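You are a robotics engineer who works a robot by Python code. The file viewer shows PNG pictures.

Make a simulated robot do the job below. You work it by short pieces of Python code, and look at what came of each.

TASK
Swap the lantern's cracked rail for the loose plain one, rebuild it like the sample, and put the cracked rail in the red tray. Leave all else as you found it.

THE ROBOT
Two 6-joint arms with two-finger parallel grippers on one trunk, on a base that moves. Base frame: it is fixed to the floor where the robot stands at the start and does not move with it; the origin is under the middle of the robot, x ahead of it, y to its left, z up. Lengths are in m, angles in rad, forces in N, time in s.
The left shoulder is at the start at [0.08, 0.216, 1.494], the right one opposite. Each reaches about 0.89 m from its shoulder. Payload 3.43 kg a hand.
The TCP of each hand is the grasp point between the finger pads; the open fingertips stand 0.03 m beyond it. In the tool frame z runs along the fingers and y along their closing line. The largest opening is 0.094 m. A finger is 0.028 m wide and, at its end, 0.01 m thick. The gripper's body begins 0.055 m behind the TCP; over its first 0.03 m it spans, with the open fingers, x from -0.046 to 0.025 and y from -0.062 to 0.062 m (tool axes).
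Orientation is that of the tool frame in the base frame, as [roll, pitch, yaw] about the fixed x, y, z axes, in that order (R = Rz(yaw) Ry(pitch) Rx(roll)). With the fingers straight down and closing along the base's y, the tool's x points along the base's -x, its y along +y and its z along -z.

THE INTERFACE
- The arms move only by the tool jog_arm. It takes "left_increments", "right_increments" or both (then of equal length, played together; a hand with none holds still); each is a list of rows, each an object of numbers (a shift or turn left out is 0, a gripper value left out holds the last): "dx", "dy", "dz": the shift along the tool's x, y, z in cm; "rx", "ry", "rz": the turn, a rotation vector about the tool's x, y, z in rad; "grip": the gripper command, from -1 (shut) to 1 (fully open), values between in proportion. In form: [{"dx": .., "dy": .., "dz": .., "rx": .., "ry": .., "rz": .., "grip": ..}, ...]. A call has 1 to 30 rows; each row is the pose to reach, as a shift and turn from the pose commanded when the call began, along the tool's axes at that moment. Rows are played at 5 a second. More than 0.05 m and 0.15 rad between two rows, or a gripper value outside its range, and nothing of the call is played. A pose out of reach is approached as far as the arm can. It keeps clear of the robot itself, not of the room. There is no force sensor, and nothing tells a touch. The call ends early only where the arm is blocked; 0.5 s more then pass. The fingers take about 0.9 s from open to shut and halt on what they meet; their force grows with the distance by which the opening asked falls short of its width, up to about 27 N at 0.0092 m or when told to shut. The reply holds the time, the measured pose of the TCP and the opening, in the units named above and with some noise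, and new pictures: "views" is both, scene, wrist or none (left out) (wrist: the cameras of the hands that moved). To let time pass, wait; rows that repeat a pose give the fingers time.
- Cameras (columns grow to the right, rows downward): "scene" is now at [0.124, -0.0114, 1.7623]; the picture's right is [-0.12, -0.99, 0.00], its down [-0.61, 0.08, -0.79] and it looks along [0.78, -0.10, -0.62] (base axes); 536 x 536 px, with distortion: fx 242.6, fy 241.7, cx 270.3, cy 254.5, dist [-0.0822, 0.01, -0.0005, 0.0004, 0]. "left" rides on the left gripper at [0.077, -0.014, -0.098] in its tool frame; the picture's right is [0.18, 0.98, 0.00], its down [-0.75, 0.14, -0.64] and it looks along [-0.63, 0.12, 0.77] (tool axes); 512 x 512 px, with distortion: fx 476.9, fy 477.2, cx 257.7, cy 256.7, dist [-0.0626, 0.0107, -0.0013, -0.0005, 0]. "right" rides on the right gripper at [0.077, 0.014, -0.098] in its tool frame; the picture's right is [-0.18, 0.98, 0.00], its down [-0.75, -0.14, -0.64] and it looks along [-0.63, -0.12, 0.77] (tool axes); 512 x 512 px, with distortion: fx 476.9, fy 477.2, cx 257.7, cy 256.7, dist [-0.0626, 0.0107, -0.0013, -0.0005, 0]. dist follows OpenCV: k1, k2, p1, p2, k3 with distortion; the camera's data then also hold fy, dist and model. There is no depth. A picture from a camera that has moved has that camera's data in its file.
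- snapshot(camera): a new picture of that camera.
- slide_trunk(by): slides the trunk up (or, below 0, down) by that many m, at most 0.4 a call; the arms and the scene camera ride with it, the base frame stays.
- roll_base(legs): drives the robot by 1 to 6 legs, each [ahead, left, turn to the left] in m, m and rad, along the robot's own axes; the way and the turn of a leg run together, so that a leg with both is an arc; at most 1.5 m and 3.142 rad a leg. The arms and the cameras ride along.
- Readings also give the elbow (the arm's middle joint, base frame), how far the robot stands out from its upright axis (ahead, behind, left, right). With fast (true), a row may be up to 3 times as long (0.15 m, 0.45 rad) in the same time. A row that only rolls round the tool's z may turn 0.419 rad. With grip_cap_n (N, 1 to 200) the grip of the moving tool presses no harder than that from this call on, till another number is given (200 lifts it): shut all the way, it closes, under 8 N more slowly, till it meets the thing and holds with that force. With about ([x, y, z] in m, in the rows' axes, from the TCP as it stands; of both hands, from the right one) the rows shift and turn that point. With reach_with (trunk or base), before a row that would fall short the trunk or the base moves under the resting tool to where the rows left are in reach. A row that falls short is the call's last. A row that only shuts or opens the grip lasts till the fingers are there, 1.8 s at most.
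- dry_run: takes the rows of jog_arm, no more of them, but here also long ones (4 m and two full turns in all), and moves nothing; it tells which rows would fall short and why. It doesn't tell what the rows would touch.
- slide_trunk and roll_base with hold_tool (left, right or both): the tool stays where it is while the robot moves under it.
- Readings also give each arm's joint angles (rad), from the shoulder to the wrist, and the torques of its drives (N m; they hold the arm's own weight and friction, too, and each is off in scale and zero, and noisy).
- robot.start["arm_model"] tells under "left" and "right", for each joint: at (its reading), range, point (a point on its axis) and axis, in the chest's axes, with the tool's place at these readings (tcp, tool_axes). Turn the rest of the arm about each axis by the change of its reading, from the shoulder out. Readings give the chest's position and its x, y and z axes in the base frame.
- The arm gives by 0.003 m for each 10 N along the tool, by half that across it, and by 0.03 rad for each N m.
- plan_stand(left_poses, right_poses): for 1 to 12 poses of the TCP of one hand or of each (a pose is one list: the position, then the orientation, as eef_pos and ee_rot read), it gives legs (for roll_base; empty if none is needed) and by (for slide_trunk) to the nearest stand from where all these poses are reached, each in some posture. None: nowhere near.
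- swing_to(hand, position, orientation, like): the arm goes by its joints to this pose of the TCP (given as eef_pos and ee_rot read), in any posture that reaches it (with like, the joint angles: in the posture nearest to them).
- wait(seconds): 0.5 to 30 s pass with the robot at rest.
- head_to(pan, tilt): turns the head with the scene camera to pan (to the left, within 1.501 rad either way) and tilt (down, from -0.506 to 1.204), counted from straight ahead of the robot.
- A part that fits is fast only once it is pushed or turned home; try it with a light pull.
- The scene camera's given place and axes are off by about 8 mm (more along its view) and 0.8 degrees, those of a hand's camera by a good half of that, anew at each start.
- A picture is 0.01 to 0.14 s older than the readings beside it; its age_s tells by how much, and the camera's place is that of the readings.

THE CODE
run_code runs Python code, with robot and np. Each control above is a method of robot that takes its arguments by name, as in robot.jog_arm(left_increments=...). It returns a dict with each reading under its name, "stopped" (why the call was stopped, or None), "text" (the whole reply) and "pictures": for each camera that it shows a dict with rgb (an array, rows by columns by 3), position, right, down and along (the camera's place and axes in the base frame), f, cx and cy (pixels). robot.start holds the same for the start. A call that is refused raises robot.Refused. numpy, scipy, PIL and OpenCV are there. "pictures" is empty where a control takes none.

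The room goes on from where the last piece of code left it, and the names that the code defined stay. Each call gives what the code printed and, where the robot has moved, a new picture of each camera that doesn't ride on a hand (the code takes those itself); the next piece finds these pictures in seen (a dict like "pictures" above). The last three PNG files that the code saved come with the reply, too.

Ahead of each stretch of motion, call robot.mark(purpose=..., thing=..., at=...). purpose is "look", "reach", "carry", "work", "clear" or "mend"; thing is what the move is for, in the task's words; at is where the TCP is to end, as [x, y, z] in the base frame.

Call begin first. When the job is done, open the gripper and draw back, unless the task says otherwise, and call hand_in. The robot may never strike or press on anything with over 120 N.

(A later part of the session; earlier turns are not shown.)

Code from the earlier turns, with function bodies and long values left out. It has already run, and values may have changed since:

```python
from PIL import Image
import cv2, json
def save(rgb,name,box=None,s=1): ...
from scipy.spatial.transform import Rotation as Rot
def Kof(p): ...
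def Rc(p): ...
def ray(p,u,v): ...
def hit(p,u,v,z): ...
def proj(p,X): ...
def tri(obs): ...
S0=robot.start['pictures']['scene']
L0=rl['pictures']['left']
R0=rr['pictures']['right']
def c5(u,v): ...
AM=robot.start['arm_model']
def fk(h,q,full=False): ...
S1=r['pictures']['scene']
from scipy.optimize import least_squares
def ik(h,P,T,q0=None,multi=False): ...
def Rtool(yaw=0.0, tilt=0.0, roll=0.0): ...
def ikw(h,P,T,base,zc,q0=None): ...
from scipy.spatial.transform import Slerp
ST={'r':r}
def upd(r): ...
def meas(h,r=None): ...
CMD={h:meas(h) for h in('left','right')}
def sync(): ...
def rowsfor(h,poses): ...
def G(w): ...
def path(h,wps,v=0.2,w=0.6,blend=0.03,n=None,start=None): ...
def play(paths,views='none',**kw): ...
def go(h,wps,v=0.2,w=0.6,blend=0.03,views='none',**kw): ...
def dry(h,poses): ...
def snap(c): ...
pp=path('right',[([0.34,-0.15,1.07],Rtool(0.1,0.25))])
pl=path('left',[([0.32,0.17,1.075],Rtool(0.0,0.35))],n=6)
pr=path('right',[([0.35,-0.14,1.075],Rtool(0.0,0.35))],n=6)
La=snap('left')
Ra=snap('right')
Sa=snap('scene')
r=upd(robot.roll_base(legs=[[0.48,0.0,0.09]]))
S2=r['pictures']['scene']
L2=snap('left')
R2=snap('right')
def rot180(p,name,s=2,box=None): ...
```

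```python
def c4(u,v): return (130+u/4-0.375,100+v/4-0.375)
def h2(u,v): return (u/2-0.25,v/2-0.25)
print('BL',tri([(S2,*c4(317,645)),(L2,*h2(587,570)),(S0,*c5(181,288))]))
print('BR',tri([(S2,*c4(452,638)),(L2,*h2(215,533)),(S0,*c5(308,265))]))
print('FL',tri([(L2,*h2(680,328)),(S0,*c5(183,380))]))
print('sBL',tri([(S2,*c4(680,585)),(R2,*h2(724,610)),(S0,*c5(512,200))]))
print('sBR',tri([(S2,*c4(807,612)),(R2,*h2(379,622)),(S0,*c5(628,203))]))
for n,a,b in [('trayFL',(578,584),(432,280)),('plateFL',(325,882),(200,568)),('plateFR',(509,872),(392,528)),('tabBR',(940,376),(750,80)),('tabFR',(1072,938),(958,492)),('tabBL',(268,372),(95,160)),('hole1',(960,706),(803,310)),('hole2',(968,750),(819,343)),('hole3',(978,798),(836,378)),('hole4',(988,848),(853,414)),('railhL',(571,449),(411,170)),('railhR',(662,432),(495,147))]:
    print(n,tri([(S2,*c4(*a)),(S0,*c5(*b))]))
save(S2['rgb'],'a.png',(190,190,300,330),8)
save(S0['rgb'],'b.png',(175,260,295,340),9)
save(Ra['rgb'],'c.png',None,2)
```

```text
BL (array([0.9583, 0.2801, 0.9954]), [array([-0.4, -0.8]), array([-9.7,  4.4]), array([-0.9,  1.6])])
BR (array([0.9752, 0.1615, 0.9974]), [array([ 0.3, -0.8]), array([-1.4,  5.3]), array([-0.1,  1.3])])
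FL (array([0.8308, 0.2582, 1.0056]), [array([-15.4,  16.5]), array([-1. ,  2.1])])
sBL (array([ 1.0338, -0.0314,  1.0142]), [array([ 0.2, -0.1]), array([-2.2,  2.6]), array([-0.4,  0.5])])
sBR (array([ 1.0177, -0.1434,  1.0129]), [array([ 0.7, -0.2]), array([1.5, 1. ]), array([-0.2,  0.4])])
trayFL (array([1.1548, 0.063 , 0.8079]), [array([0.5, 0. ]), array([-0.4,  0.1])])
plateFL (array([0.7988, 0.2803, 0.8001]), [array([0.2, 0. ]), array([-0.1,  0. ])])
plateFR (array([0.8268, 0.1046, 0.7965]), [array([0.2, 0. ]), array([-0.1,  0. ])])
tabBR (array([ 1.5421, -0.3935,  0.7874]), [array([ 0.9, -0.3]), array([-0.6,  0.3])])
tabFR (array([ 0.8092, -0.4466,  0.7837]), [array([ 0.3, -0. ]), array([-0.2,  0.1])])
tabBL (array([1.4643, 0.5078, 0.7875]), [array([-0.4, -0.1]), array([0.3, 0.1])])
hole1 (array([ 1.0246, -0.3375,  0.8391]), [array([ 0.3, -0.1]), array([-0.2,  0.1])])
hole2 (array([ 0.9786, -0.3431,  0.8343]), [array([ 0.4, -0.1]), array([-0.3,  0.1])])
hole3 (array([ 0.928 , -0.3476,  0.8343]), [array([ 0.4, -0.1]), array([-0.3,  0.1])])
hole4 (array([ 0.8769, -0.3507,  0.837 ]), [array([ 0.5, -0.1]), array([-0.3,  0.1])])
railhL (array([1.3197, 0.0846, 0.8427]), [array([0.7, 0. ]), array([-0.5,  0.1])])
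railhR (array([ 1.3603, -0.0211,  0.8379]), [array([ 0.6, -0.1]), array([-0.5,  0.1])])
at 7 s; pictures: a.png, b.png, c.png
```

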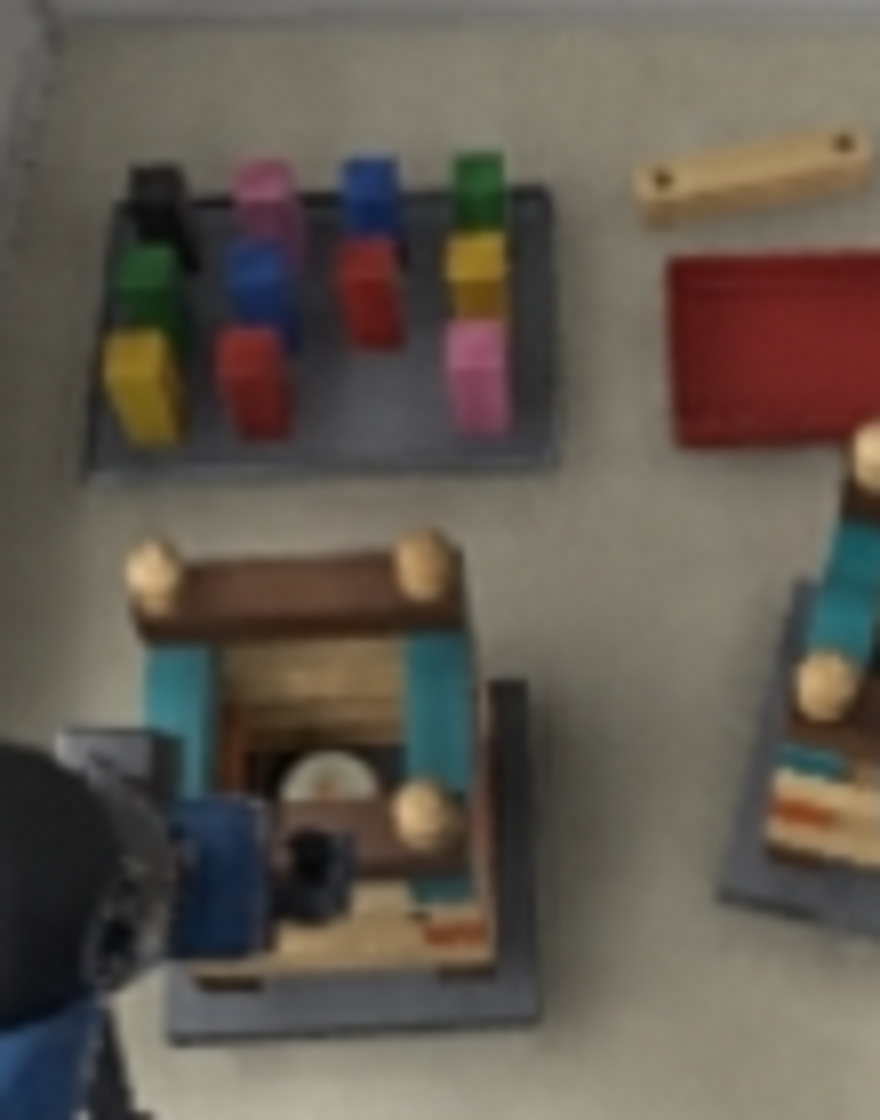

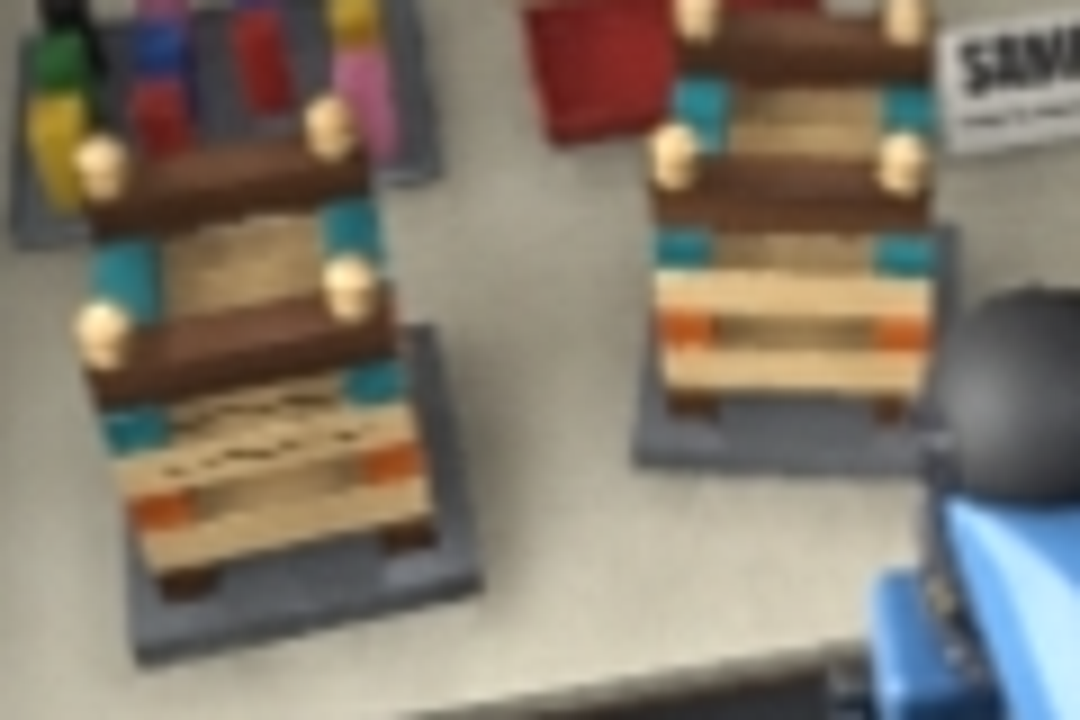

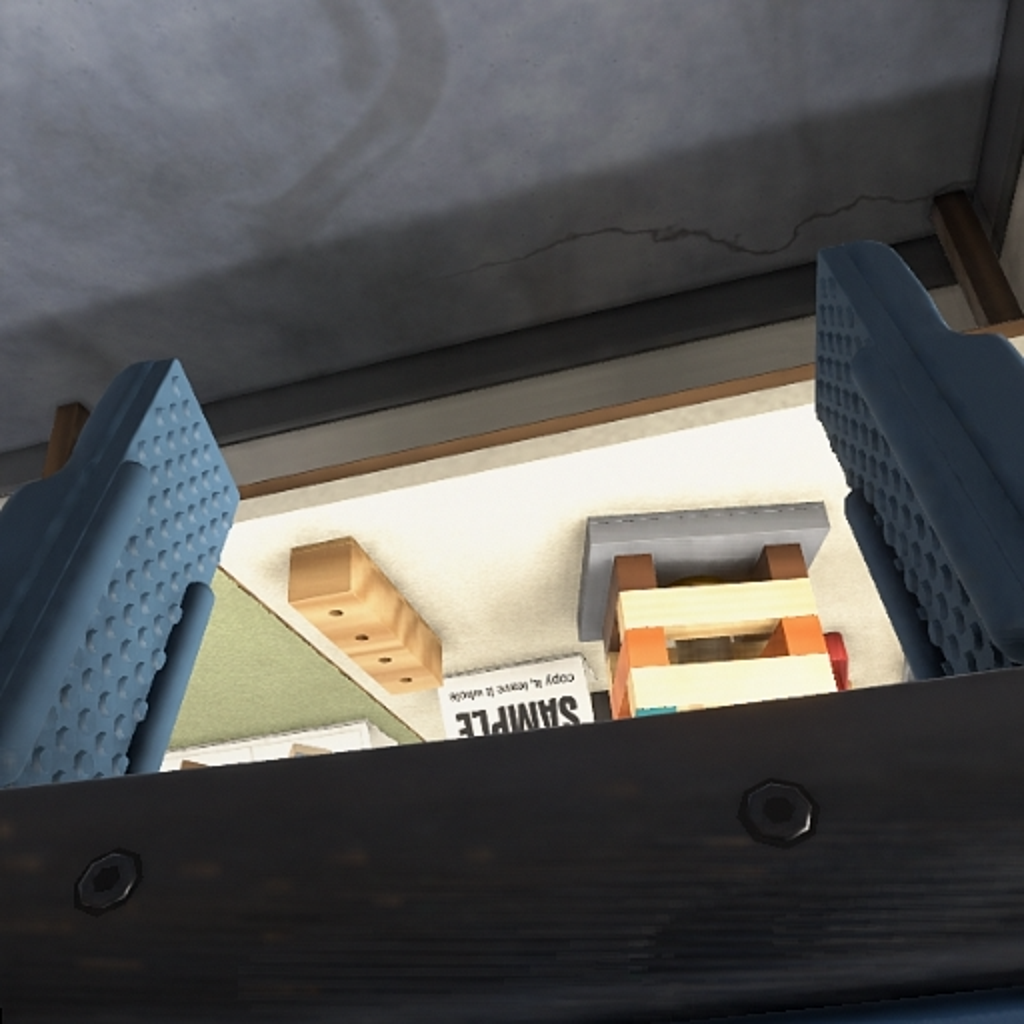

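```python
from PIL import ImageDraw
def zoom(p,name,box,s,marks=None,grid=20,gam=1.0):
    a=np.asarray(p['rgb']).astype(np.float32)/255
    im=Image.fromarray((a**gam*255).astype(np.uint8)).crop(box);im=im.resize((im.width*s,im.height*s),Image.BICUBIC);d=ImageDraw.Draw(im)
    if grid:
        for x in range((box[0]//grid+1)*grid,box[2],grid):
            X=(x-box[0]+.5)*s;d.line([X,0,X,8],fill=(255,0,0));d.text((X+2,8),str(x),fill=(255,0,0))
        for y in range((box[1]//grid+1)*grid,box[3],grid):
            Y=(y-box[1]+.5)*s;d.line([0,Y,8,Y],fill=(255,0,0));d.text((10,Y-5),str(y),fill=(255,0,0))
    if marks is not None:
        for u,v in marks:
            X=(u-box[0]+.5)*s;Y=(v-box[1]+.5)*s;d.ellipse([X-1.5,Y-1.5,X+1.5,Y+1.5],fill=(0,255,0))
    im.save(name)
zoom(L2,'a.png',(20,0,400,310),4)
zoom(La,'b.png',(20,150,430,340),3)
zoom(R2,'c.png',(130,0,460,330),4)
```

```text
at 7 s; pictures: a.png, b.png, c.png
```

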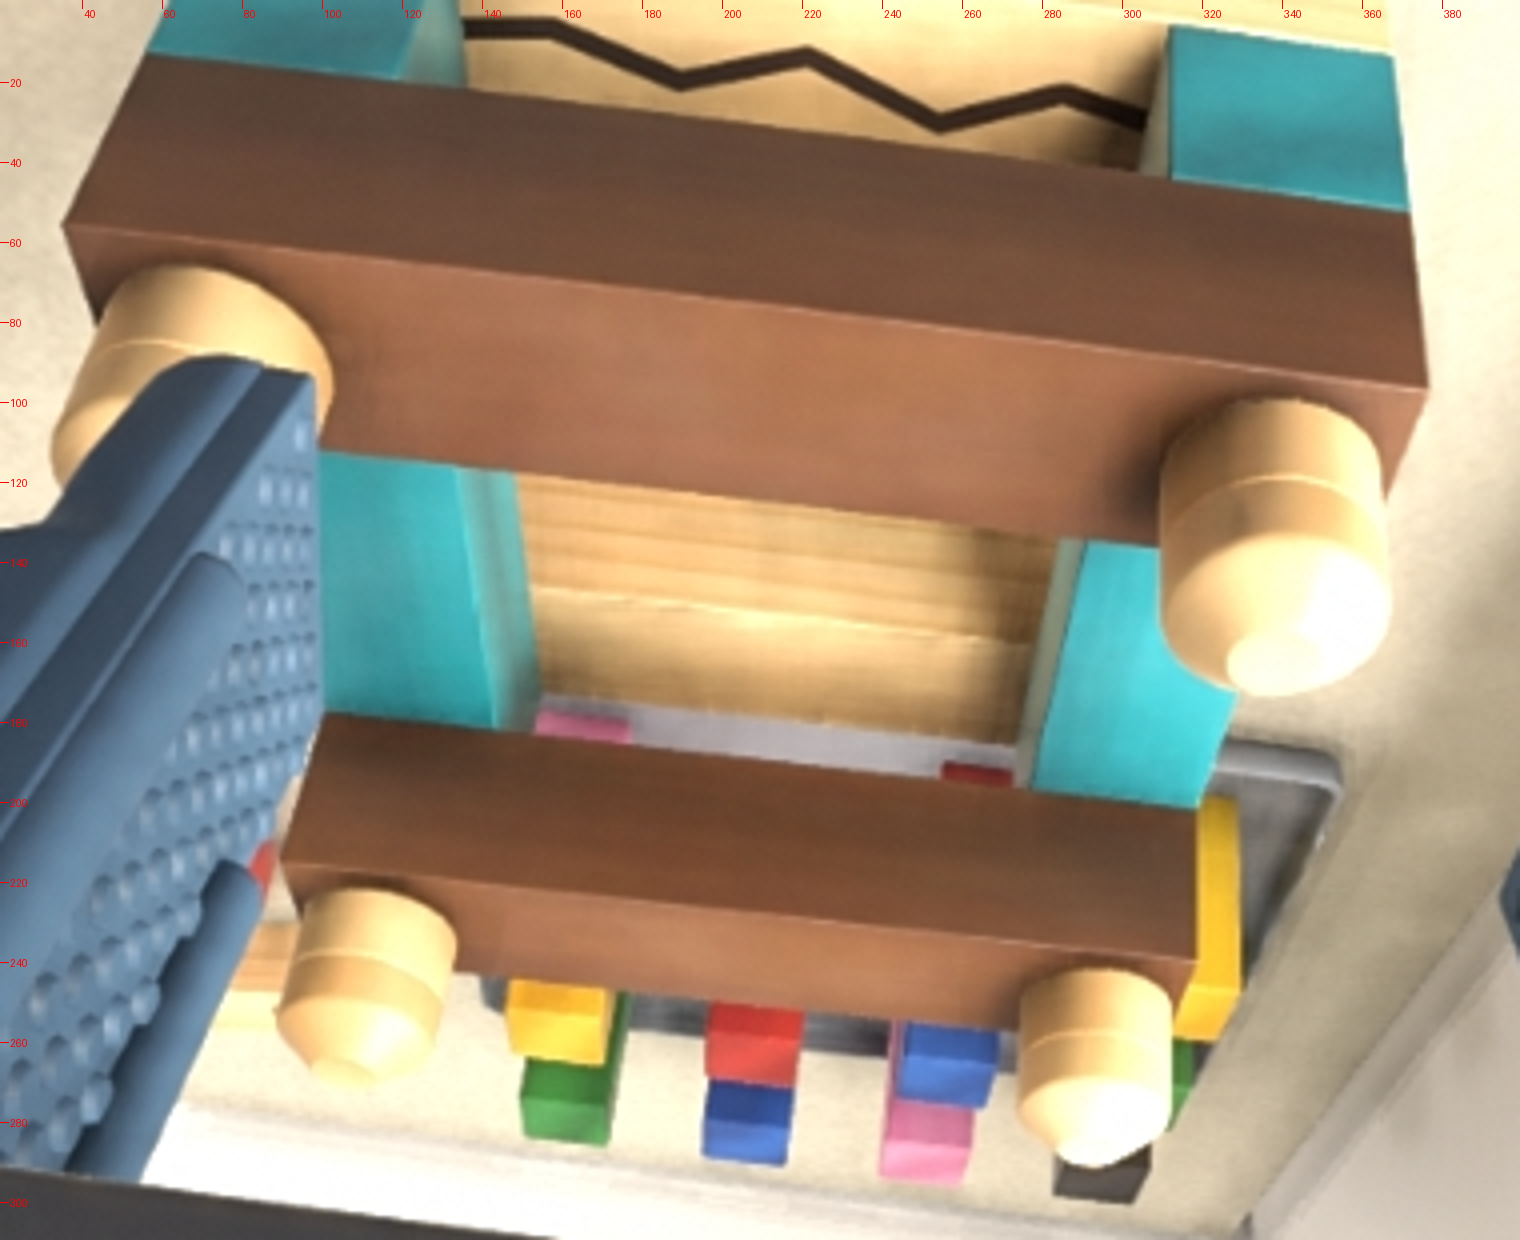

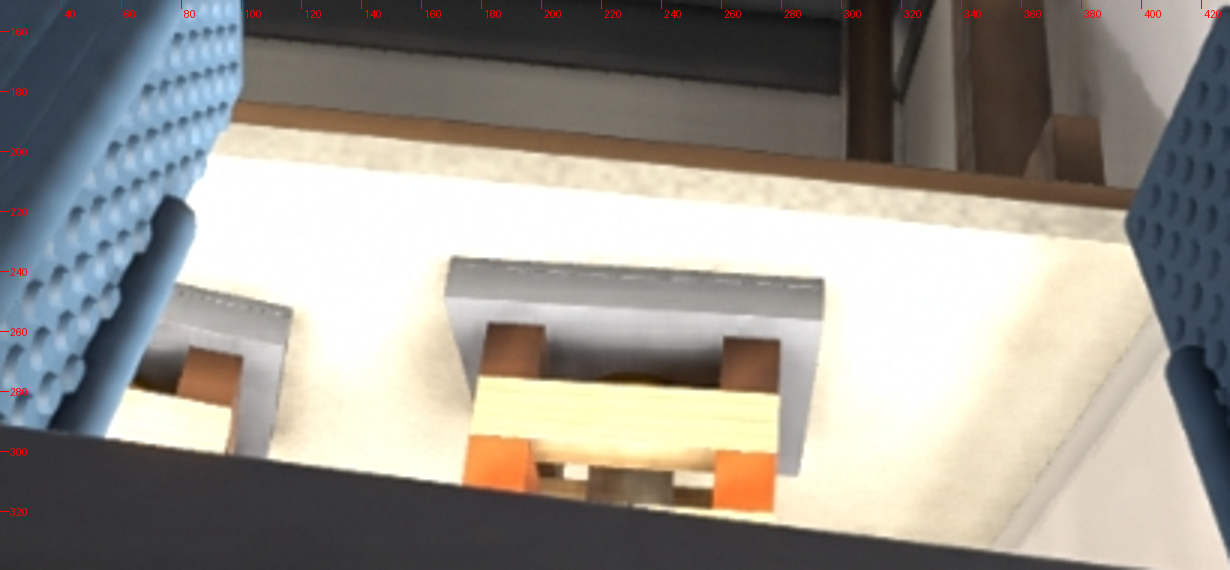

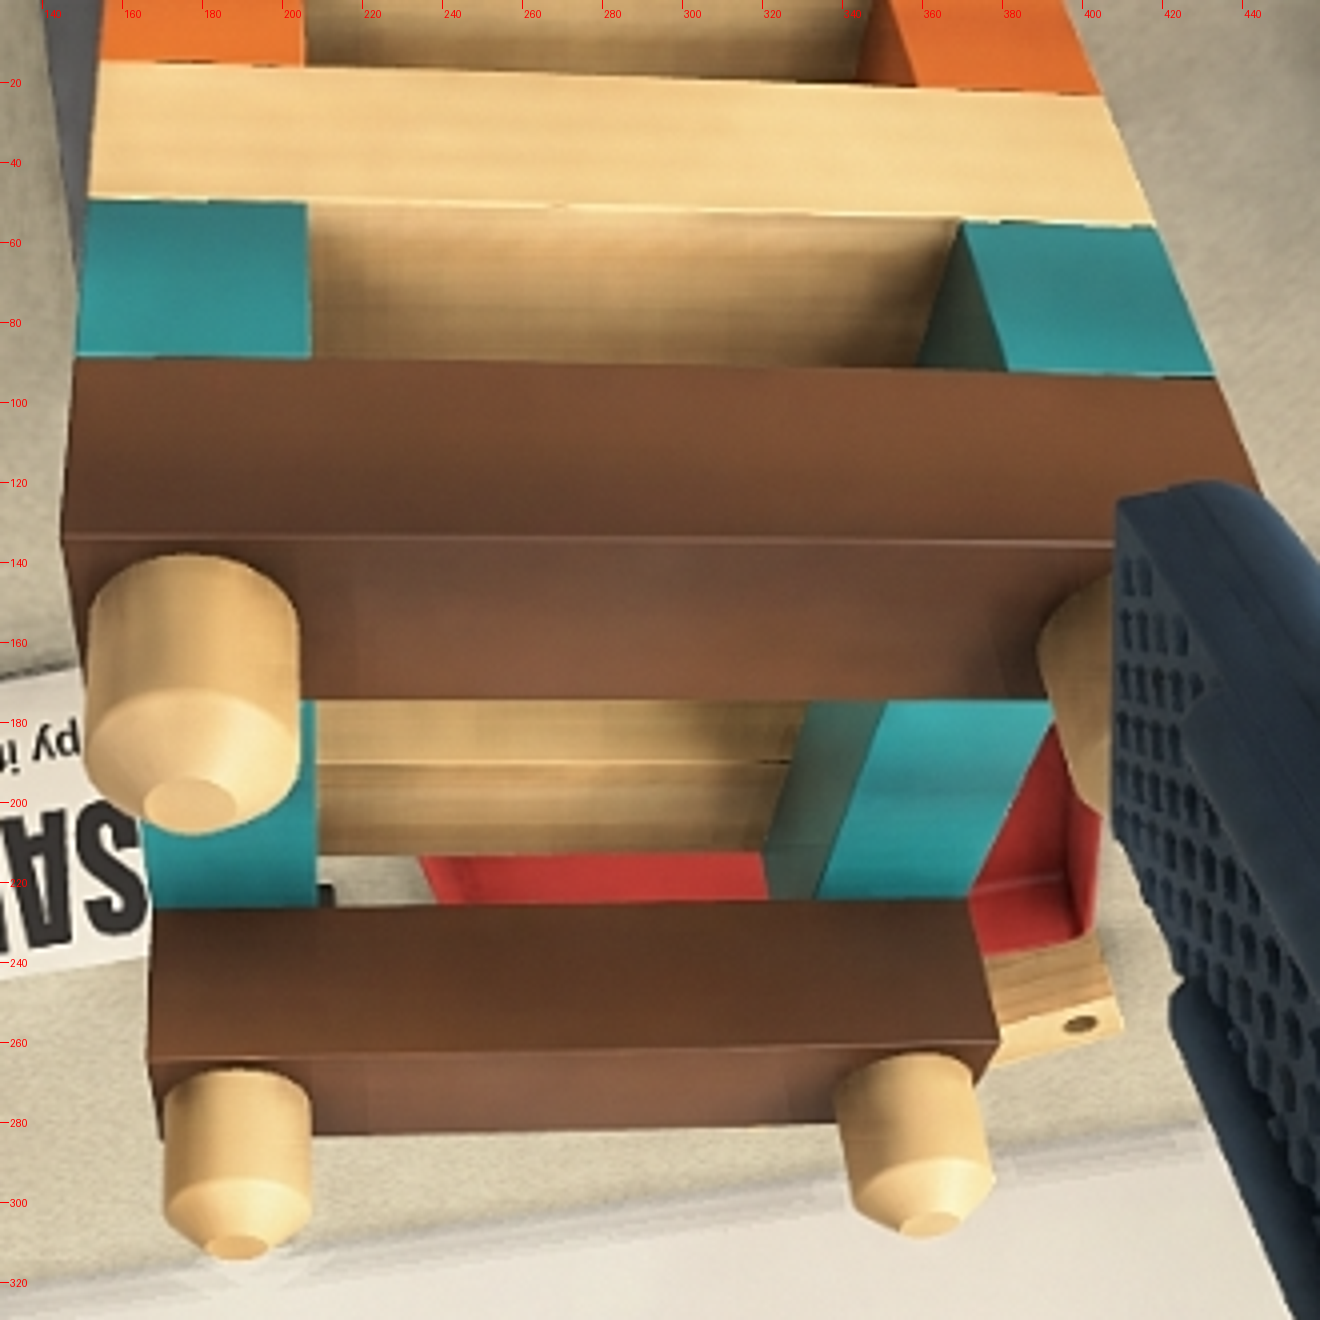

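```python
def cz(box,s): return lambda X,Y:(box[0]+X/s-0.5,box[1]+Y/s-0.5)
CAM={'scene':np.zeros(6),'left':np.zeros(6),'right':np.zeros(6)}
for p_,n_ in [(S0,'scene'),(S1,'scene'),(S2,'scene'),(Sa,'scene'),(L0,'left'),(La,'left'),(L2,'left'),(R0,'right'),(Ra,'right'),(R2,'right')]: p_['cam']=n_
def snap(c):
    r=robot.snapshot(camera=c);upd(r);p=r['pictures'][c];p['cam']=c
    if c!='scene': p['tool']=meas(c);p['gap']=r[c+'_finger_gap']
    return p
def campose(p,cam=None):
    e=(cam or CAM)[p['cam']]+p.get('adj',0);R=Rc(p)
    return np.array(p['position'])+R@e[:3],R@Rot.from_rotvec(e[3:]).as_matrix()
def projc(p,c):
    x=c[:,0]/c[:,2];y=c[:,1]/c[:,2];k1,k2,p1,p2,k3=p['dist'];r2=x*x+y*y;f=1+k1*r2+k2*r2*r2
    return np.c_[p['f']*(x*f+2*p1*x*y+p2*(r2+2*x*x))+p['cx'],p['fy']*(y*f+p1*(r2+2*y*y)+2*p2*x*y)+p['cy']]
def proj(p,X,cam=None):
    o,R=campose(p,cam);return projc(p,(np.atleast_2d(np.array(X,float))-o)@R)
def ray(p,u,v):
    n=cv2.undistortPointsIter(np.array([[[u,v]]],float),Kof(p),np.array(p['dist'],float),None,None,(3,100,1e-9))[0,0]
    o,R=campose(p);d=R@np.array([n[0],n[1],1.]); return o,d/np.linalg.norm(d)
for h,p in (('left',L2),('right',R2)):
    P,R=meas(h);p['tool']=(P,R)
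    print(h,[proj(p,P+R@np.array([x,y,0.03]))[0]*2 for y in(-.047,.047) for x in(.014,-.014)])
zoom(L2,'a.png',(0,70,130,310),5);zoom(L2,'b.png',(380,130,512,370),5)
im=Image.new('RGB',(1320,1200));im.paste(Image.open('a.png'),(0,0));im.paste(Image.open('b.png'),(660,0));im.save('a.png')
zoom(R2,'b.png',(0,160,130,400),5);zoom(R2,'c.png',(380,100,512,340),5)
im=Image.new('RGB',(1320,1200));im.paste(Image.open('b.png'),(0,0));im.paste(Image.open('c.png'),(660,0));im.save('b.png')
import os;os.remove('c.png')
```

```text
left [array([206.9935, 232.6859]), array([209.3081, 396.0116]), array([829.9667, 340.5515]), array([766.9523, 481.5644])]
right [array([204.4341, 337.8483]), array([267.0788, 479.067 ]), array([826.659, 230.689]), array([824.1139, 393.9953])]
at 7 s; pictures: a.png, b.png
```

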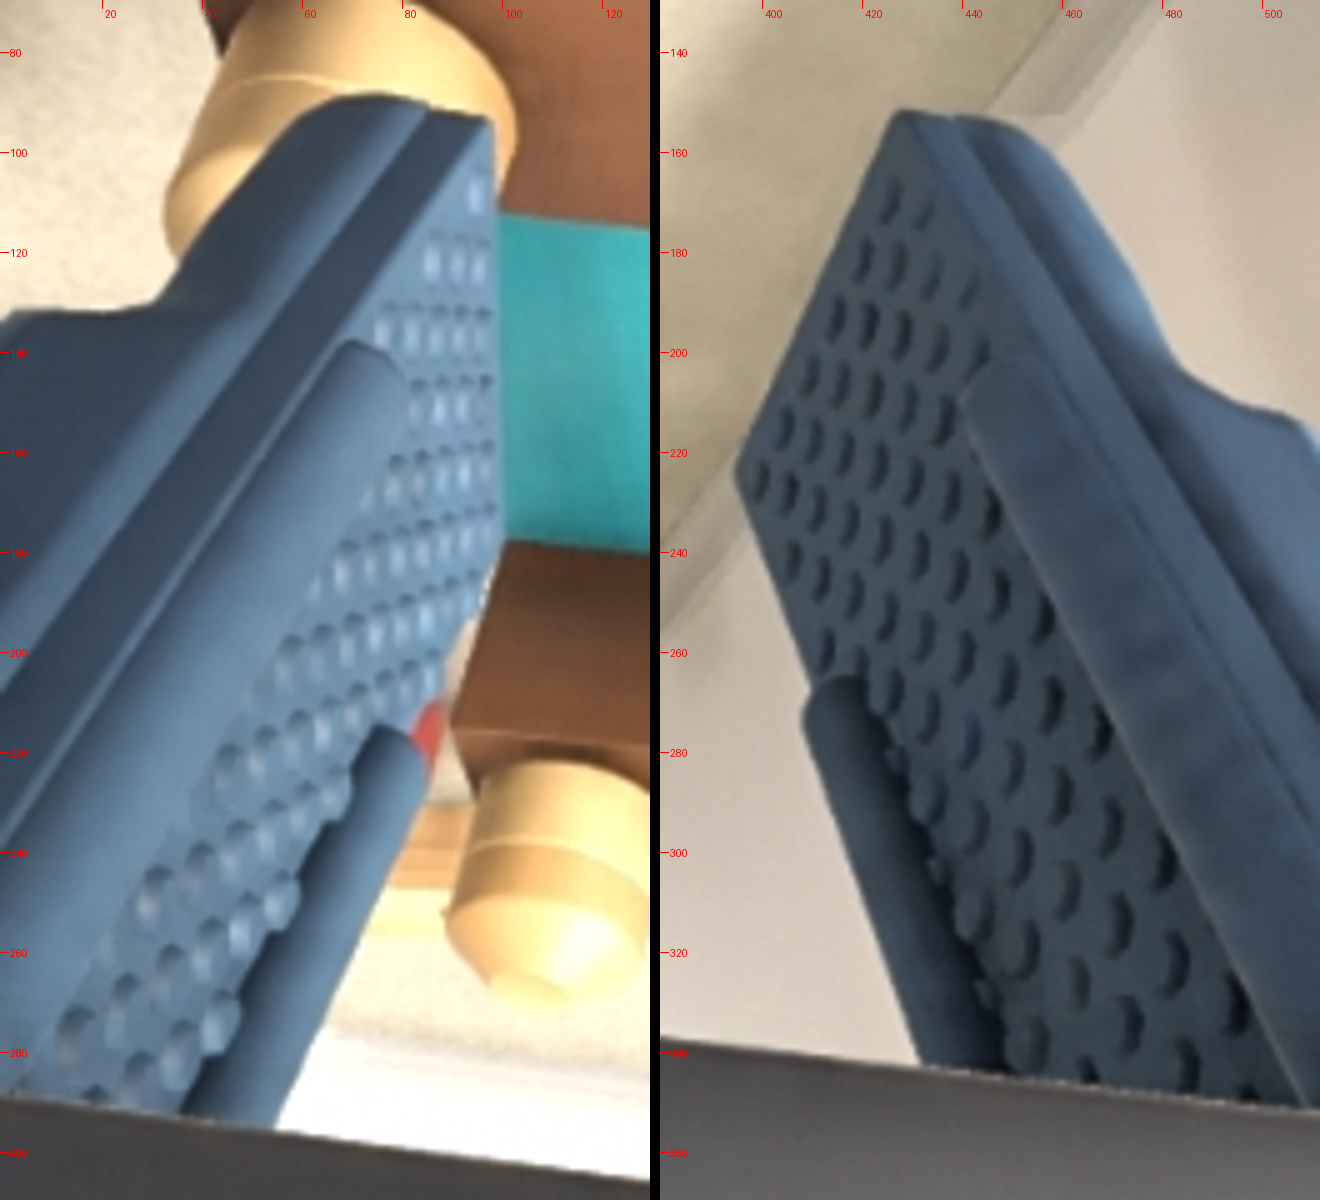

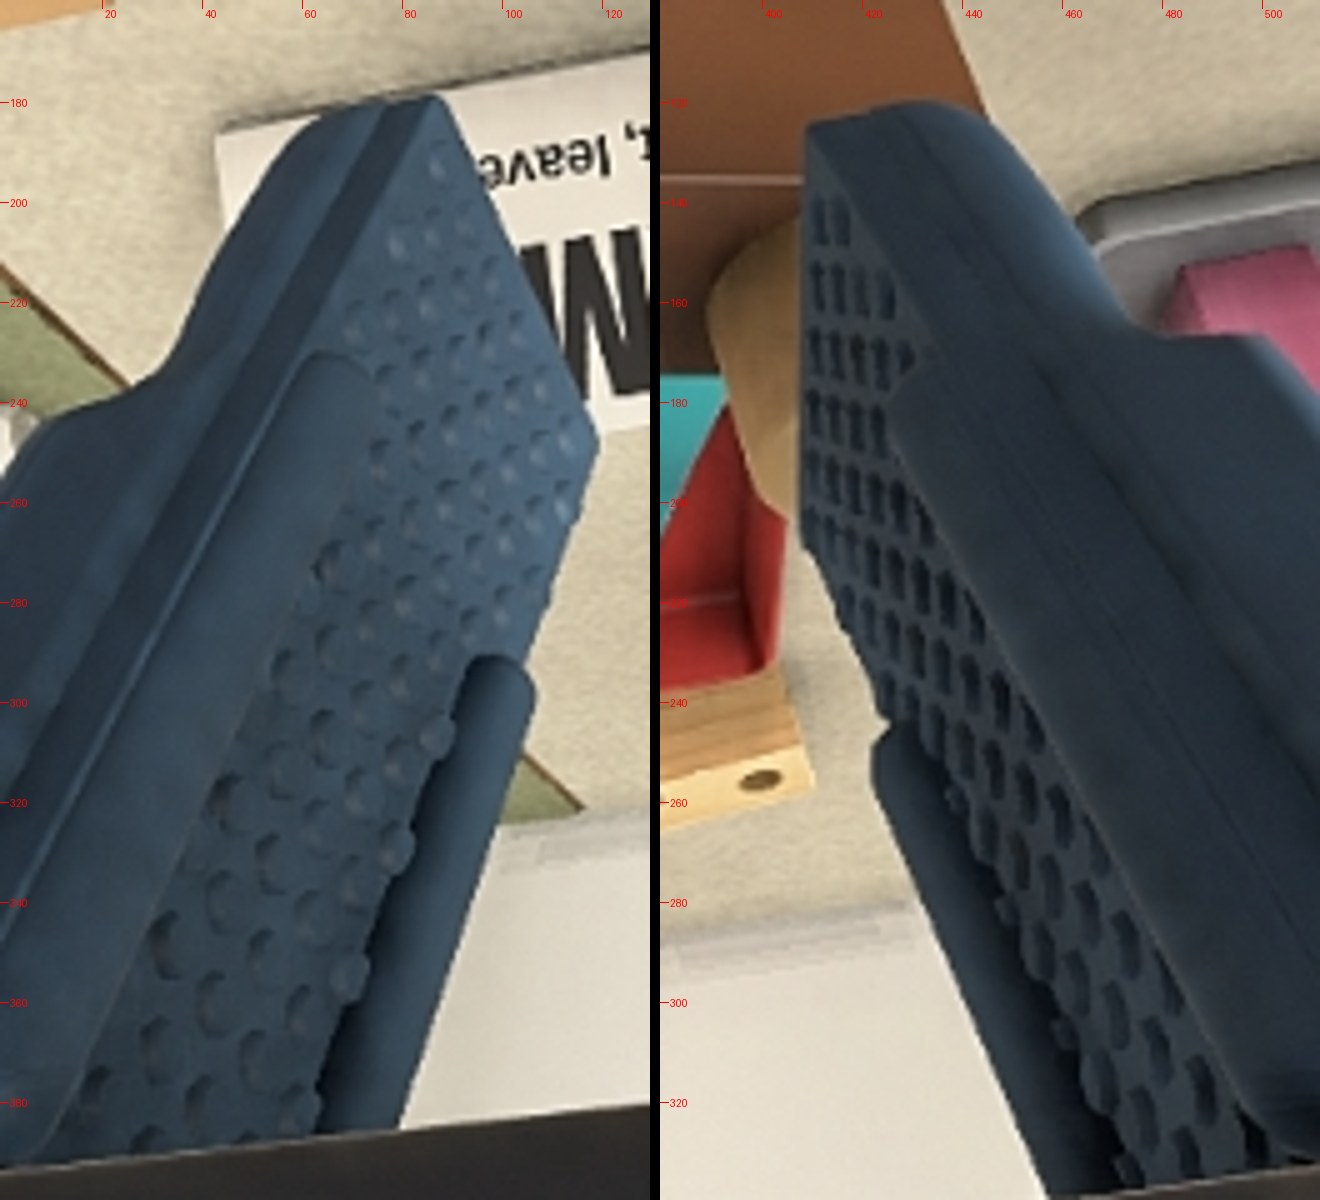

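```python
# model point: (obj, ku, kv, layer_z) with ku,kv in 'O'(outer) 'I'(inner) 'C' 'P'(plate) and sign
PAR=dict(lx=.91,ly=.21,la=.15,sx=.975,sy=-.08,sa=-.14,zt=.79,tp=.018,pl=.09,h=.028,w=.03,s=.117,kh=.03,fy=.047,fx=.014,fz=.03)
PSIG=dict(fy=.0007,fx=.0004,fz=.0007)
PAR0=dict(PAR)
def mp(P,obj,ku,kv,lz):
    def co(k):
        sg=-1 if k[0]=='-' else 1
        return sg*{'O':(P['s']+P['w'])/2,'I':(P['s']-P['w'])/2,'C':P['s']/2,'P':P['pl']}[k[1]]
    z=P['zt'] if lz=='t' else P['zt']+P['tp']+(6*P['h']+P['kh'] if lz=='k' else lz*P['h'])
    a=P[obj+'a'];u,v=co(ku),co(kv)
    return np.array([P[obj+'x']+u*np.cos(a)-v*np.sin(a),P[obj+'y']+u*np.sin(a)+v*np.cos(a),z])
OBS=[]
def add(p,f,obj,lst,sig):
    for ku,kv,lz,X,Y in lst: OBS.append((p,(lambda P,a=(obj,ku,kv,lz):mp(P,*a)),np.array(f(X,Y)),sig,(obj,ku,kv,lz)))
add(L2,cz((20,0),4),'l',[('-O','-O',6,62,224),('-O','+O',6,1429,390),('-O','-O',5,147,53),('-O','+O',5,1410,213),('-O','+I',4,1171,25),('-O','+O',4,1393,57),('-O','+I',5,1171,179),('-O','-I',5,400,79),('+I','-O',6,279,860),('+I','+O',6,1196,961),('+I','-O',5,324,712),('+I','+O',5,1198,808),('+I','+I',5,1032,790),('+I','-I',5,496,729),('-C','+C','k',1275,664),('+C','-C','k',345,1073)],0.7)
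add(La,cz((20,150),3),'l',[('-P','-P','t',450,257),('-P','+P','t',824,279),('-P','-P',0,445,296),('-P','+P',0,823,320),('+P','+P',0,799,476),('-O','-O',1,478,375),('-O','+O',1,780,393),('-O','-O',2,470,435),('-O','+O',2,777,452),('-O','-I',2,530,438),('-O','+I',2,717,450)],0.7)
add(R2,cz((130,0),4),'s',[('-O','-O',6,61,538),('-O','-O',5,76,357),('-O','+O',5,1217,378),('-O','-O',4,88,199),('-O','-I',4,307,203),('-O','-I',5,311,357),('-O','+I',4,961,222),('-O','+O',4,1157,227),('-O','+I',5,1008,371),('-O','-O',3,101,61),('-O','+O',3,1103,95),('-O','-I',3,305,67),('-O','+I',3,917,86),('+I','-O',6,147,1058),('+I','+O',6,1001,1041),('+I','-O',5,153,908),('+I','+O',5,968,899),('+O','-O',6,160,1138),('-C','-C','k',190,805),('+C','-C','k',238,1246),('+C','+C','k',931,1224)],0.6)
add(Ra,h2,'s',[('-P','-P','t',587,517),('-P','+P','t',823,502),('-P','-P',0,590,543),('-P','+P',0,829,527),('+P','-P',0,579,641),('-O','-O',1,620,591),('-O','+O',1,808,578),('-O','-O',2,624,630),('-O','+O',2,817,615),('-O','-O',3,630,668),('-O','+O',3,828,653)],1.0)
add(S2,cz((190,190),8),'l',[('-P','+P','t',168,1043),('-P','-P','t',540,1022),('+P','-P',0,527,681),('+C','+C','k',152,565),('+C','-C','k',423,552),('-C','-C','k',423,805)],0.7)
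add(S0,cz((175,260),9),'l',[('-P','+P','t',138,667),('-P','-P','t',482,590),('+P','-P',0,436,325),('-C','+C','k',100,315),('-C','-C','k',348,270),('+C','+C','k',98,148),('+C','-C','k',329,108)],0.7)
add(S0,cz((175,260),9),'s',[('-P','+P','t',634,468),('+P','-P',0,957,226),('-C','+C','k',674,137),('-C','-C','k',903,145)],0.7)
add(S2,c4,'s',[('-P','+P','t',598,810),('+C','+C','k',680,583),('+C','-C','k',808,610),('-C','+C','k',654,698)],0.8)
def addf(p,lst):
    for sx,sy,uv in lst: OBS.append((p,(lambda P,p=p,sx=sx,sy=sy:p['tool'][0]+p['tool'][1]@np.array([sx*P['fx'],sy*P['fy'],P['fz']])),np.array(uv),1.0,('f',sx,sy)))
addf(L2,[(1,-1,cz((0,70),5)(492,118)),(-1,-1,cz((0,70),5)(502,540)),(1,1,cz((380,130),5)(237,108)),(-1,1,cz((380,130),5)(75,475))])
addf(R2,[(1,-1,cz((0,160),5)(441,94)),(-1,-1,cz((0,160),5)(600,445)),(1,1,cz((380,100),5)(146,125)),(-1,1,cz((380,100),5)(142,543))])
def solve(verbose=True,thr=1.5):
    keys=list(PAR);pics=[]
    for o in OBS:
        if not any(o[0] is q for q in pics): pics.append(o[0])
    cams=list(CAM);nk=len(keys)
    x0=np.r_[[PAR[k] for k in keys],np.concatenate([CAM[c] for c in cams]),np.concatenate([p.get('adj',np.zeros(6)) for p in pics])]
    def setx(x):
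        for i,k in enumerate(keys): PAR[k]=x[i]
        for i,c in enumerate(cams): CAM[c]=x[nk+6*i:nk+6*i+6].copy()
        for i,p in enumerate(pics): p['adj']=x[nk+18+6*i:nk+24+6*i].copy()
    def f(x):
        setx(x);res=[]
        for p in pics:
            oo=[o for o in OBS if o[0] is p]
            res.append(((proj(p,[o[1](PAR) for o in oo])-[o[2] for o in oo])/np.array([o[3] for o in oo])[:,None]).ravel())
        res.append([(PAR[k]-PAR0[k])/s for k,s in PSIG.items()])
        res.append(CAM['scene']/[.005,.005,.008,.009,.009,.009])
        for c in('left','right'): res.append(CAM[c]/[.003,.003,.004,.005,.005,.005])
        for p in pics: res.append(p['adj']/([.0004]*3+[.001]*3))
        return np.concatenate(res)
    s=least_squares(f,x0,loss='soft_l1',f_scale=2,x_scale=0.001);setx(s.x)
    sd=np.sqrt(np.diag(np.linalg.pinv(s.jac.T@s.jac)))
    if verbose:
        print('cost',s.cost,{k:'%.4f(%.1f)'%(PAR[k],sd[i]*1000) for i,k in enumerate(keys)})
        for i,c in enumerate(cams): print(c,CAM[c],sd[nk+6*i:nk+6*i+6])
        for o in OBS:
            e=proj(o[0],o[1](PAR))[0]-o[2]
            if np.linalg.norm(e)>thr: print(o[0]['cam'],o[4],e)
solve()
```

```text
cost 32.3367757591474 {'lx': '0.8891(1.5)', 'ly': '0.2123(0.4)', 'la': '0.1584(2.4)', 'sx': '0.9635(1.7)', 'sy': '-0.0729(0.3)', 'sa': '-0.1531(2.5)', 'zt': '0.7811(2.0)', 'tp': '0.0228(0.8)', 'pl': '0.0893(0.4)', 'h': '0.0299(0.1)', 'w': '0.0276(0.2)', 's': '0.1138(0.5)', 'kh': '0.0270(0.3)', 'fy': '0.0477(0.6)', 'fx': '0.0138(0.2)', 'fz': '0.0299(0.7)'}
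scene [-0.0012  0.0005 -0.0025 -0.0113 -0.0052 -0.0102] [0.0034 0.0035 0.0038 0.0037 0.0036 0.0037]
left [-0.001   0.0046  0.0055 -0.0027 -0.0012  0.002 ] [0.0006 0.0007 0.0018 0.0018 0.0017 0.002 ]
right [ 0.0013 -0.0021  0.0029  0.0077  0.0114 -0.0023] [0.0006 0.0007 0.0018 0.0016 0.0018 0.0018]
right ('f', -1, 1) [-0.155 -1.775]
at 7 s; pictures: none, as the robot has not moved
```

```python
z8=cz((190,190),8);zr=cz((130,0),4)
print('railholeL',tri([(S2,*z8(662,178)),(R2,*zr(1079,1023))]))
print('rail corner FL top',tri([(S2,*z8(640,200)),(R2,*zr(1111,995))]))
print('tray BL',tri([(S2,*z8(668,257)),(R2,*zr(1090,935))]))
for a,b in [((988,848),(336,613)),((978,798),(361,637)),((968,750),(385,660)),((960,706),(406,680))]:
    print('blockhole',tri([(S2,*c4(*a)),(Ra,*h2(*b))]))
for uv in [(291,548),(352,537),(288,602),(350,591),(441,640),(441,686),(389,694)]: print(uv,hit(Ra,*h2(*uv),PAR['zt']),hit(Ra,*h2(*uv),PAR['zt']+.04))
o,_=campose(L2);K=mp(PAR,'l','-C','+C',6)+[0,0,.015]
a=ray(L2,*cz((20,0),4)(1160,560))[1];b=ray(L2,*cz((20,0),4)(1387,560))[1]
print('knob dia',2*np.sin(np.arccos(a@b)/2)*np.linalg.norm(K-o))
for k in [('-C','+C'),('+C','+C'),('-C','-C'),('+C','-C')]: print(k,mp(PAR,'l',*k,6))
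zoom(Ra,'a.png',(130,255,240,360),10);zoom(S2,'b.png',(260,195,345,255),14);zoom(R2,'c.png',(365,215,425,275),14)
```

```text
railholeL (array([1.3331, 0.0996, 0.8041]), [array([-0.1,  0.1]), array([-0.4,  0.2])])
rail corner FL top (array([1.3174, 0.11  , 0.8021]), [array([ 0.2, -0.1]), array([ 0.6, -0.4])])
tray BL (array([1.271 , 0.0907, 0.8068]), [array([-0.3,  0.1]), array([-1. ,  0.6])])
blockhole (array([ 0.8721, -0.3471,  0.8265]), [array([-0.7, -0.1]), array([-1.6,  0.6])])
blockhole (array([ 0.9228, -0.3429,  0.8253]), [array([-0.5, -0.1]), array([-1.2,  0.5])])
blockhole (array([ 0.973 , -0.3375,  0.826 ]), [array([-0.5, -0. ]), array([-1. ,  0.4])])
blockhole (array([ 1.021 , -0.3327,  0.827 ]), [array([-0.6, -0. ]), array([-1.3,  0.5])])
(291, 548) [ 0.8431 -0.3715  0.7811] [ 0.7763 -0.3439  0.8211]
(352, 537) [ 0.8399 -0.3226  0.7811] [ 0.7734 -0.3005  0.8211]
(288, 602) [ 0.9296 -0.4071  0.7811] [ 0.853  -0.3755  0.8211]
(350, 591) [ 0.9251 -0.3516  0.7811] [ 0.849  -0.3263  0.8211]
(441, 640) [ 1.0465 -0.3032  0.7811] [ 0.9569 -0.2833  0.8211]
(441, 686) [ 1.1618 -0.3304  0.7811] [ 1.0593 -0.3075  0.8211]
(389, 694) [ 1.1663 -0.3873  0.7811] [ 1.0633 -0.358   0.8211]
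knob dia 0.023769920776146303
('-C', '+C') [0.8239 0.2595 0.9835]
('+C', '+C') [0.9364 0.2774 0.9835]
('-C', '-C') [0.8419 0.1471 0.9835]
('+C', '-C') [0.9543 0.165  0.9835]
at 7 s; pictures: a.png, b.png, c.png
```

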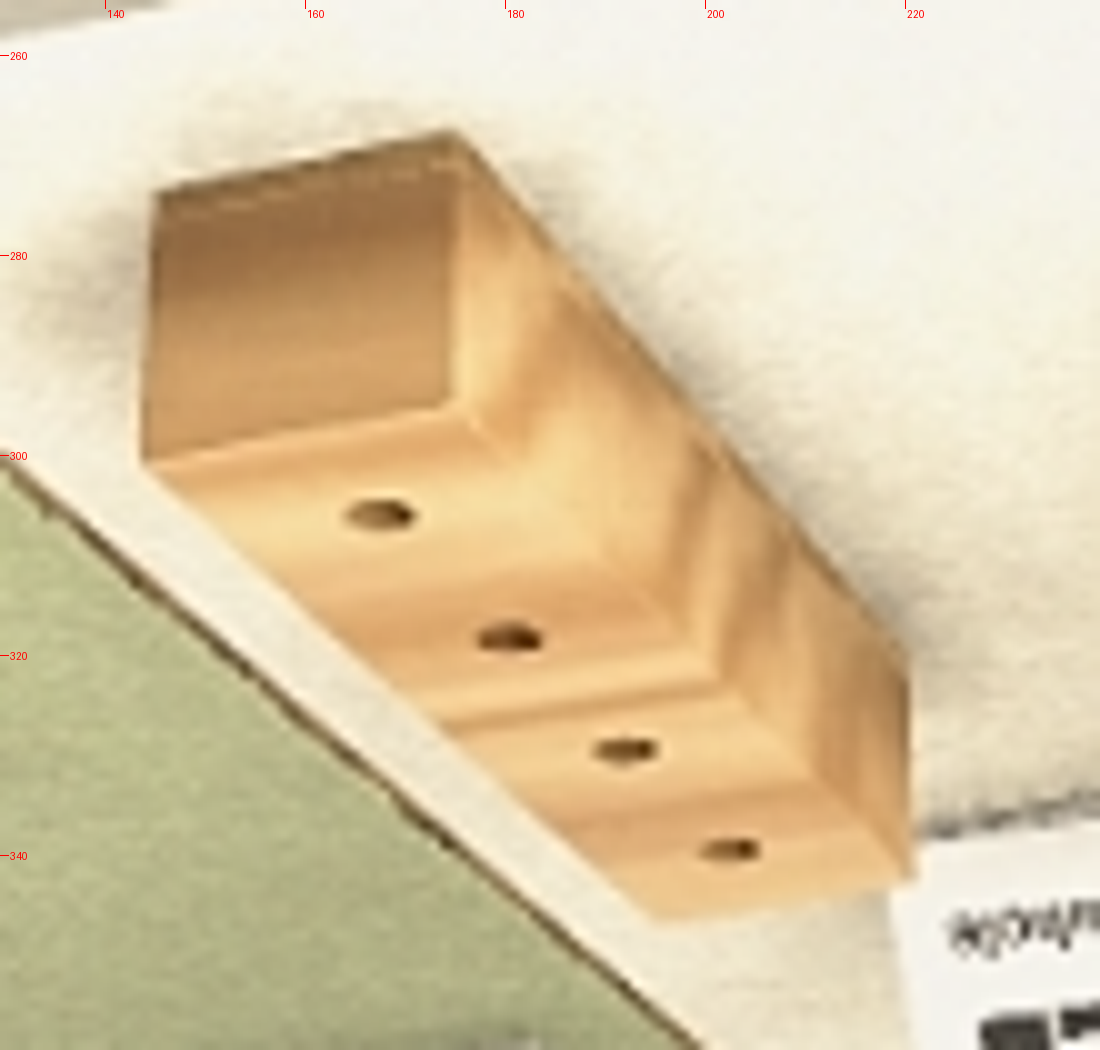

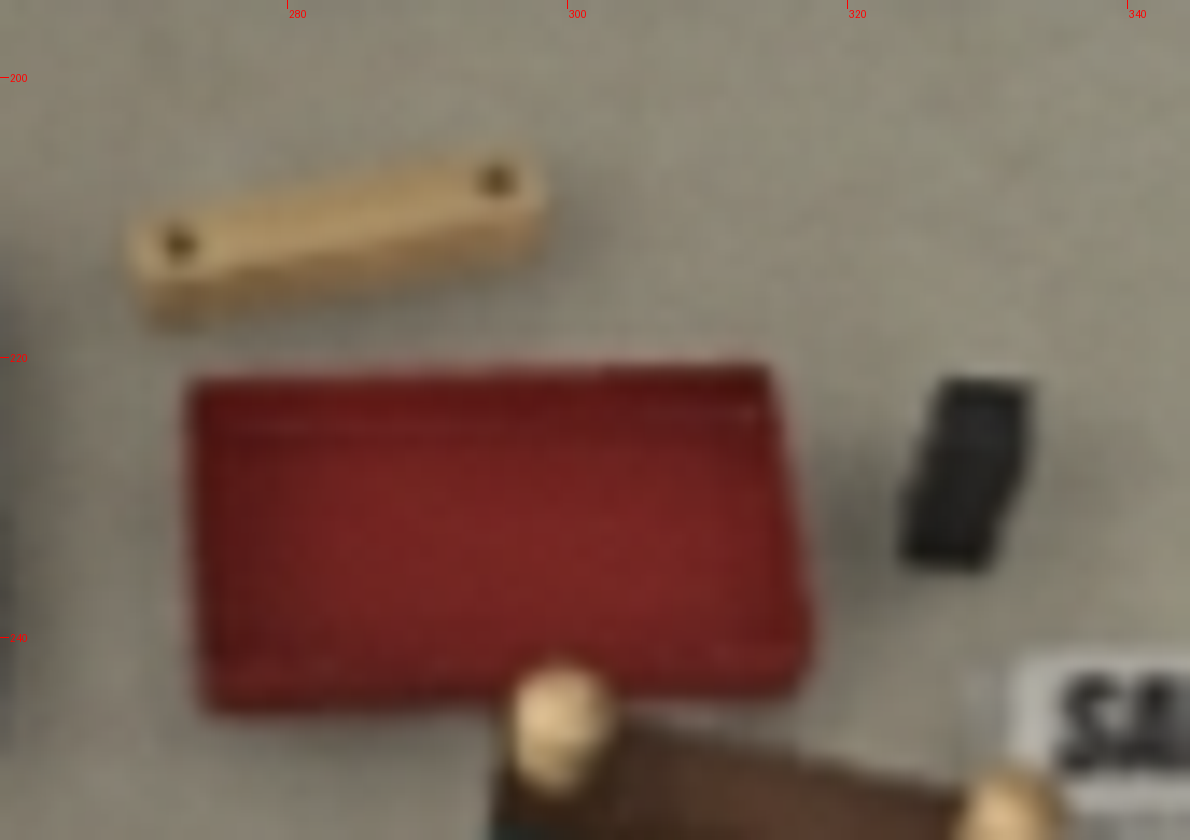

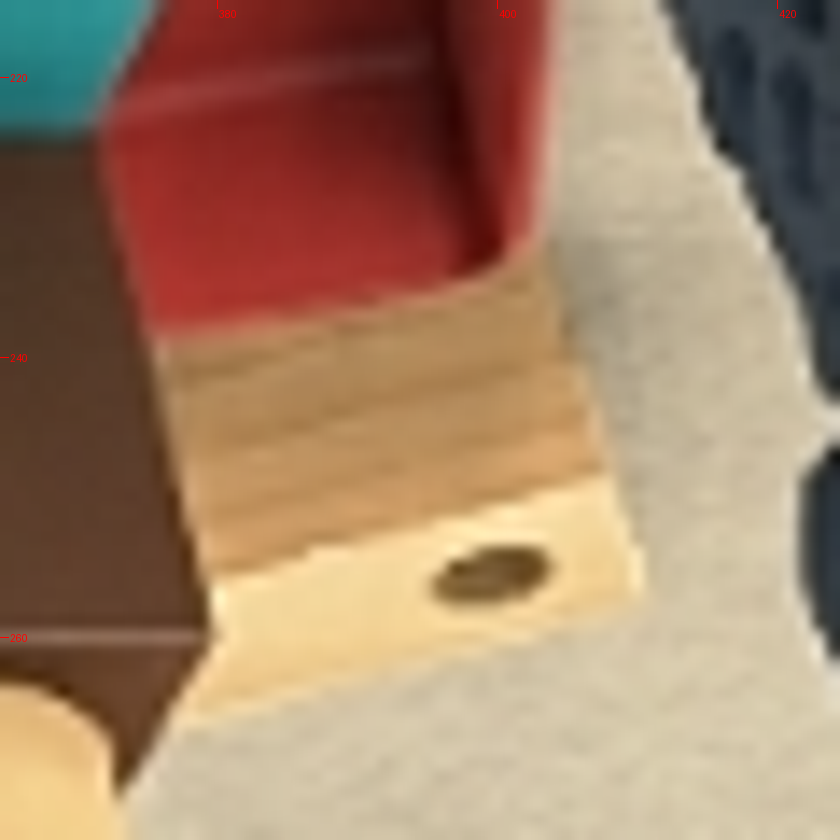

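```python
import time
def chest():
    r=ST['r'];return np.array(r['chest position']),np.array(r['chest axes']).T
def ikn(h,P,T,dzc=0,q0=None):
    c,Rb=chest();return ik(h,Rb.T@(np.array(P)-c-[0,0,dzc]),Rb.T@T,q0,True)
KN={'FR':('-C','-C'),'FL':('-C','+C'),'BR':('+C','-C'),'BL':('+C','+C')}
def pinTCP(base,yaw,tau,fwd=0.004,clr=0.002):
    # base: centre of the knob's underside
    R=Rtool(yaw,tau);f=np.array([np.cos(yaw),np.sin(yaw),0])
    return np.array(base)+[0,0,clr]-f*fwd-R@np.array([0.014,0,0.03]),R
for k,yaw in (('FR',.9),('FL',1.07),('BR',.75),('BL',.92)):
    for tau in (.4,.5,.6,.7):
        P,R=pinTCP(mp(PAR,'l',*KN[k],6),yaw,tau)
        print(k,tau,P,''.join('#' if ikn('right',P+[0,0,d],R)[1]<2e-3 else '.' for d in np.arange(0,0.261,0.02)))
for P,yaw,t in [([.70,.28,1.04],-.2,.5),([.70,.30,1.03],-.25,.5),([.72,.32,1.04],-.35,.55),([.68,.28,1.02],-.2,.55)]:
    q,e=ikn('left',P,Rtool(yaw,t));c,Rb=chest();print(P,q,e,'elbow',c+Rb@fk('left',q,True)[2][3],'wrist',c+Rb@fk('left',q,True)[2][5])
    dry('left',path('left',[(P,Rtool(yaw,t))]))
# sill / wall from two scene views
print('sill corner',tri([(S2,*c4(176,499)),(S1,180,146.5)]),tri([(S2,*c4(176,499)),(S0,157,259)]))
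```

```text
FR 0.4 [0.8402 0.1449 1.0186] ########......
FR 0.5 [0.8381 0.1423 1.0185] ##########....
FR 0.6 [0.8361 0.1397 1.0181] ###########...
FR 0.7 [0.8341 0.1372 1.0174] #############.
FL 0.4 [0.8226 0.257  1.0186] ##########....
FL 0.5 [0.821  0.2541 1.0185] ###########...
FL 0.6 [0.8194 0.2513 1.0181] #############.
FL 0.7 [0.8179 0.2484 1.0174] ##############
BR 0.4 [0.9523 0.1631 1.0186] ##########....
BR 0.5 [0.9498 0.1609 1.0185] ############..
BR 0.6 [0.9474 0.1586 1.0181] #############.
BR 0.7 [0.9451 0.1564 1.0174] ##############
BL 0.4 [0.9347 0.2752 1.0186] #############.
BL 0.5 [0.9327 0.2726 1.0185] ##############
BL 0.6 [0.9307 0.27   1.0181] ##############
BL 0.7 [0.9287 0.2674 1.0174] ##############
[0.7, 0.28, 1.04] [ 0.6349 -0.803   0.      2.5037  0.3981 -1.3983 -0.9329] 3.7305066299768005e-12 elbow [0.3642 0.0877 1.2151] wrist [0.6036 0.2996 1.2199]
left hand would fall short: row 3, 4 (row 3: the arm would meet the robot's body; short by 0.015 m and 0.052 rad; no clear posture reaches the last pose from here; it does with the base 0.071 m ahead and 0.071 to the left; it does with the tool turned by [0.192, 0.157, 0.087] rad about the base axes; with reach_with the robot looks for a place from which the rows are in reach)
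[0.7, 0.3, 1.03] [ 0.8083 -0.7369  0.      2.453   0.4525 -1.5039 -1.1295] 1.1556982120410028e-12 elbow [0.4055 0.0745 1.2003] wrist [0.6047 0.3243 1.2099]
left hand would fall short: row 3, 4, 5 (row 3: the arm would meet the robot's body; short by 0.004 m and 0.017 rad; no clear posture reaches the last pose from here; it does with the base 0.071 m ahead and 0.071 to the left; it does with the tool turned by [0.122, 0.506, 0.0] rad about the base axes; with reach_with the robot looks for a place from which the rows are in reach)
[0.72, 0.32, 1.04] [ 0.8722 -0.6162  0.      2.4225  0.53   -1.6403 -1.2288] 6.383745799107194e-14 elbow [0.4377 0.0964 1.1764] wrist [0.6193 0.3568 1.2147]
left hand would fall short: row 4, 5, 6 (row 4: the arm would meet the robot's body; short by 0.023 m and 0.087 rad; no clear posture reaches the last pose from here; it does with the base 0.0 m ahead and 0.1 to the left; it does with the tool turned by [0.175, 0.489, 0.0] rad about the base axes; with reach_with the robot looks for a place from which the rows are in reach)
[0.68, 0.28, 1.02] [ 0.9414 -0.8596  0.      2.4387  0.5222 -1.4034 -1.2734] 2.4472042098866508e-14 elbow [0.4115 0.0287 1.2289] wrist [0.5749 0.3013 1.1947]
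left hand would fall short: row 4, 5 (row 4: the arm would meet the robot's body; short by 0.031 m and 0.087 rad; no clear posture reaches the last pose from here; it does with the base 0.0 m ahead and 0.1 to the left; it does with the tool turned by [0.192, 0.157, 0.105] rad about the base axes; with reach_with the robot looks for a place from which the rows are in reach)
sill corner (array([1.0583, 0.4308, 1.0279]), [array([0.6, 0.2]), array([-0.5, -0.2])]) (array([1.0664, 0.438 , 1.0161]), [array([0.5, 0.2]), array([-0.4, -0.1])])
at 7 s; pictures: scene
```

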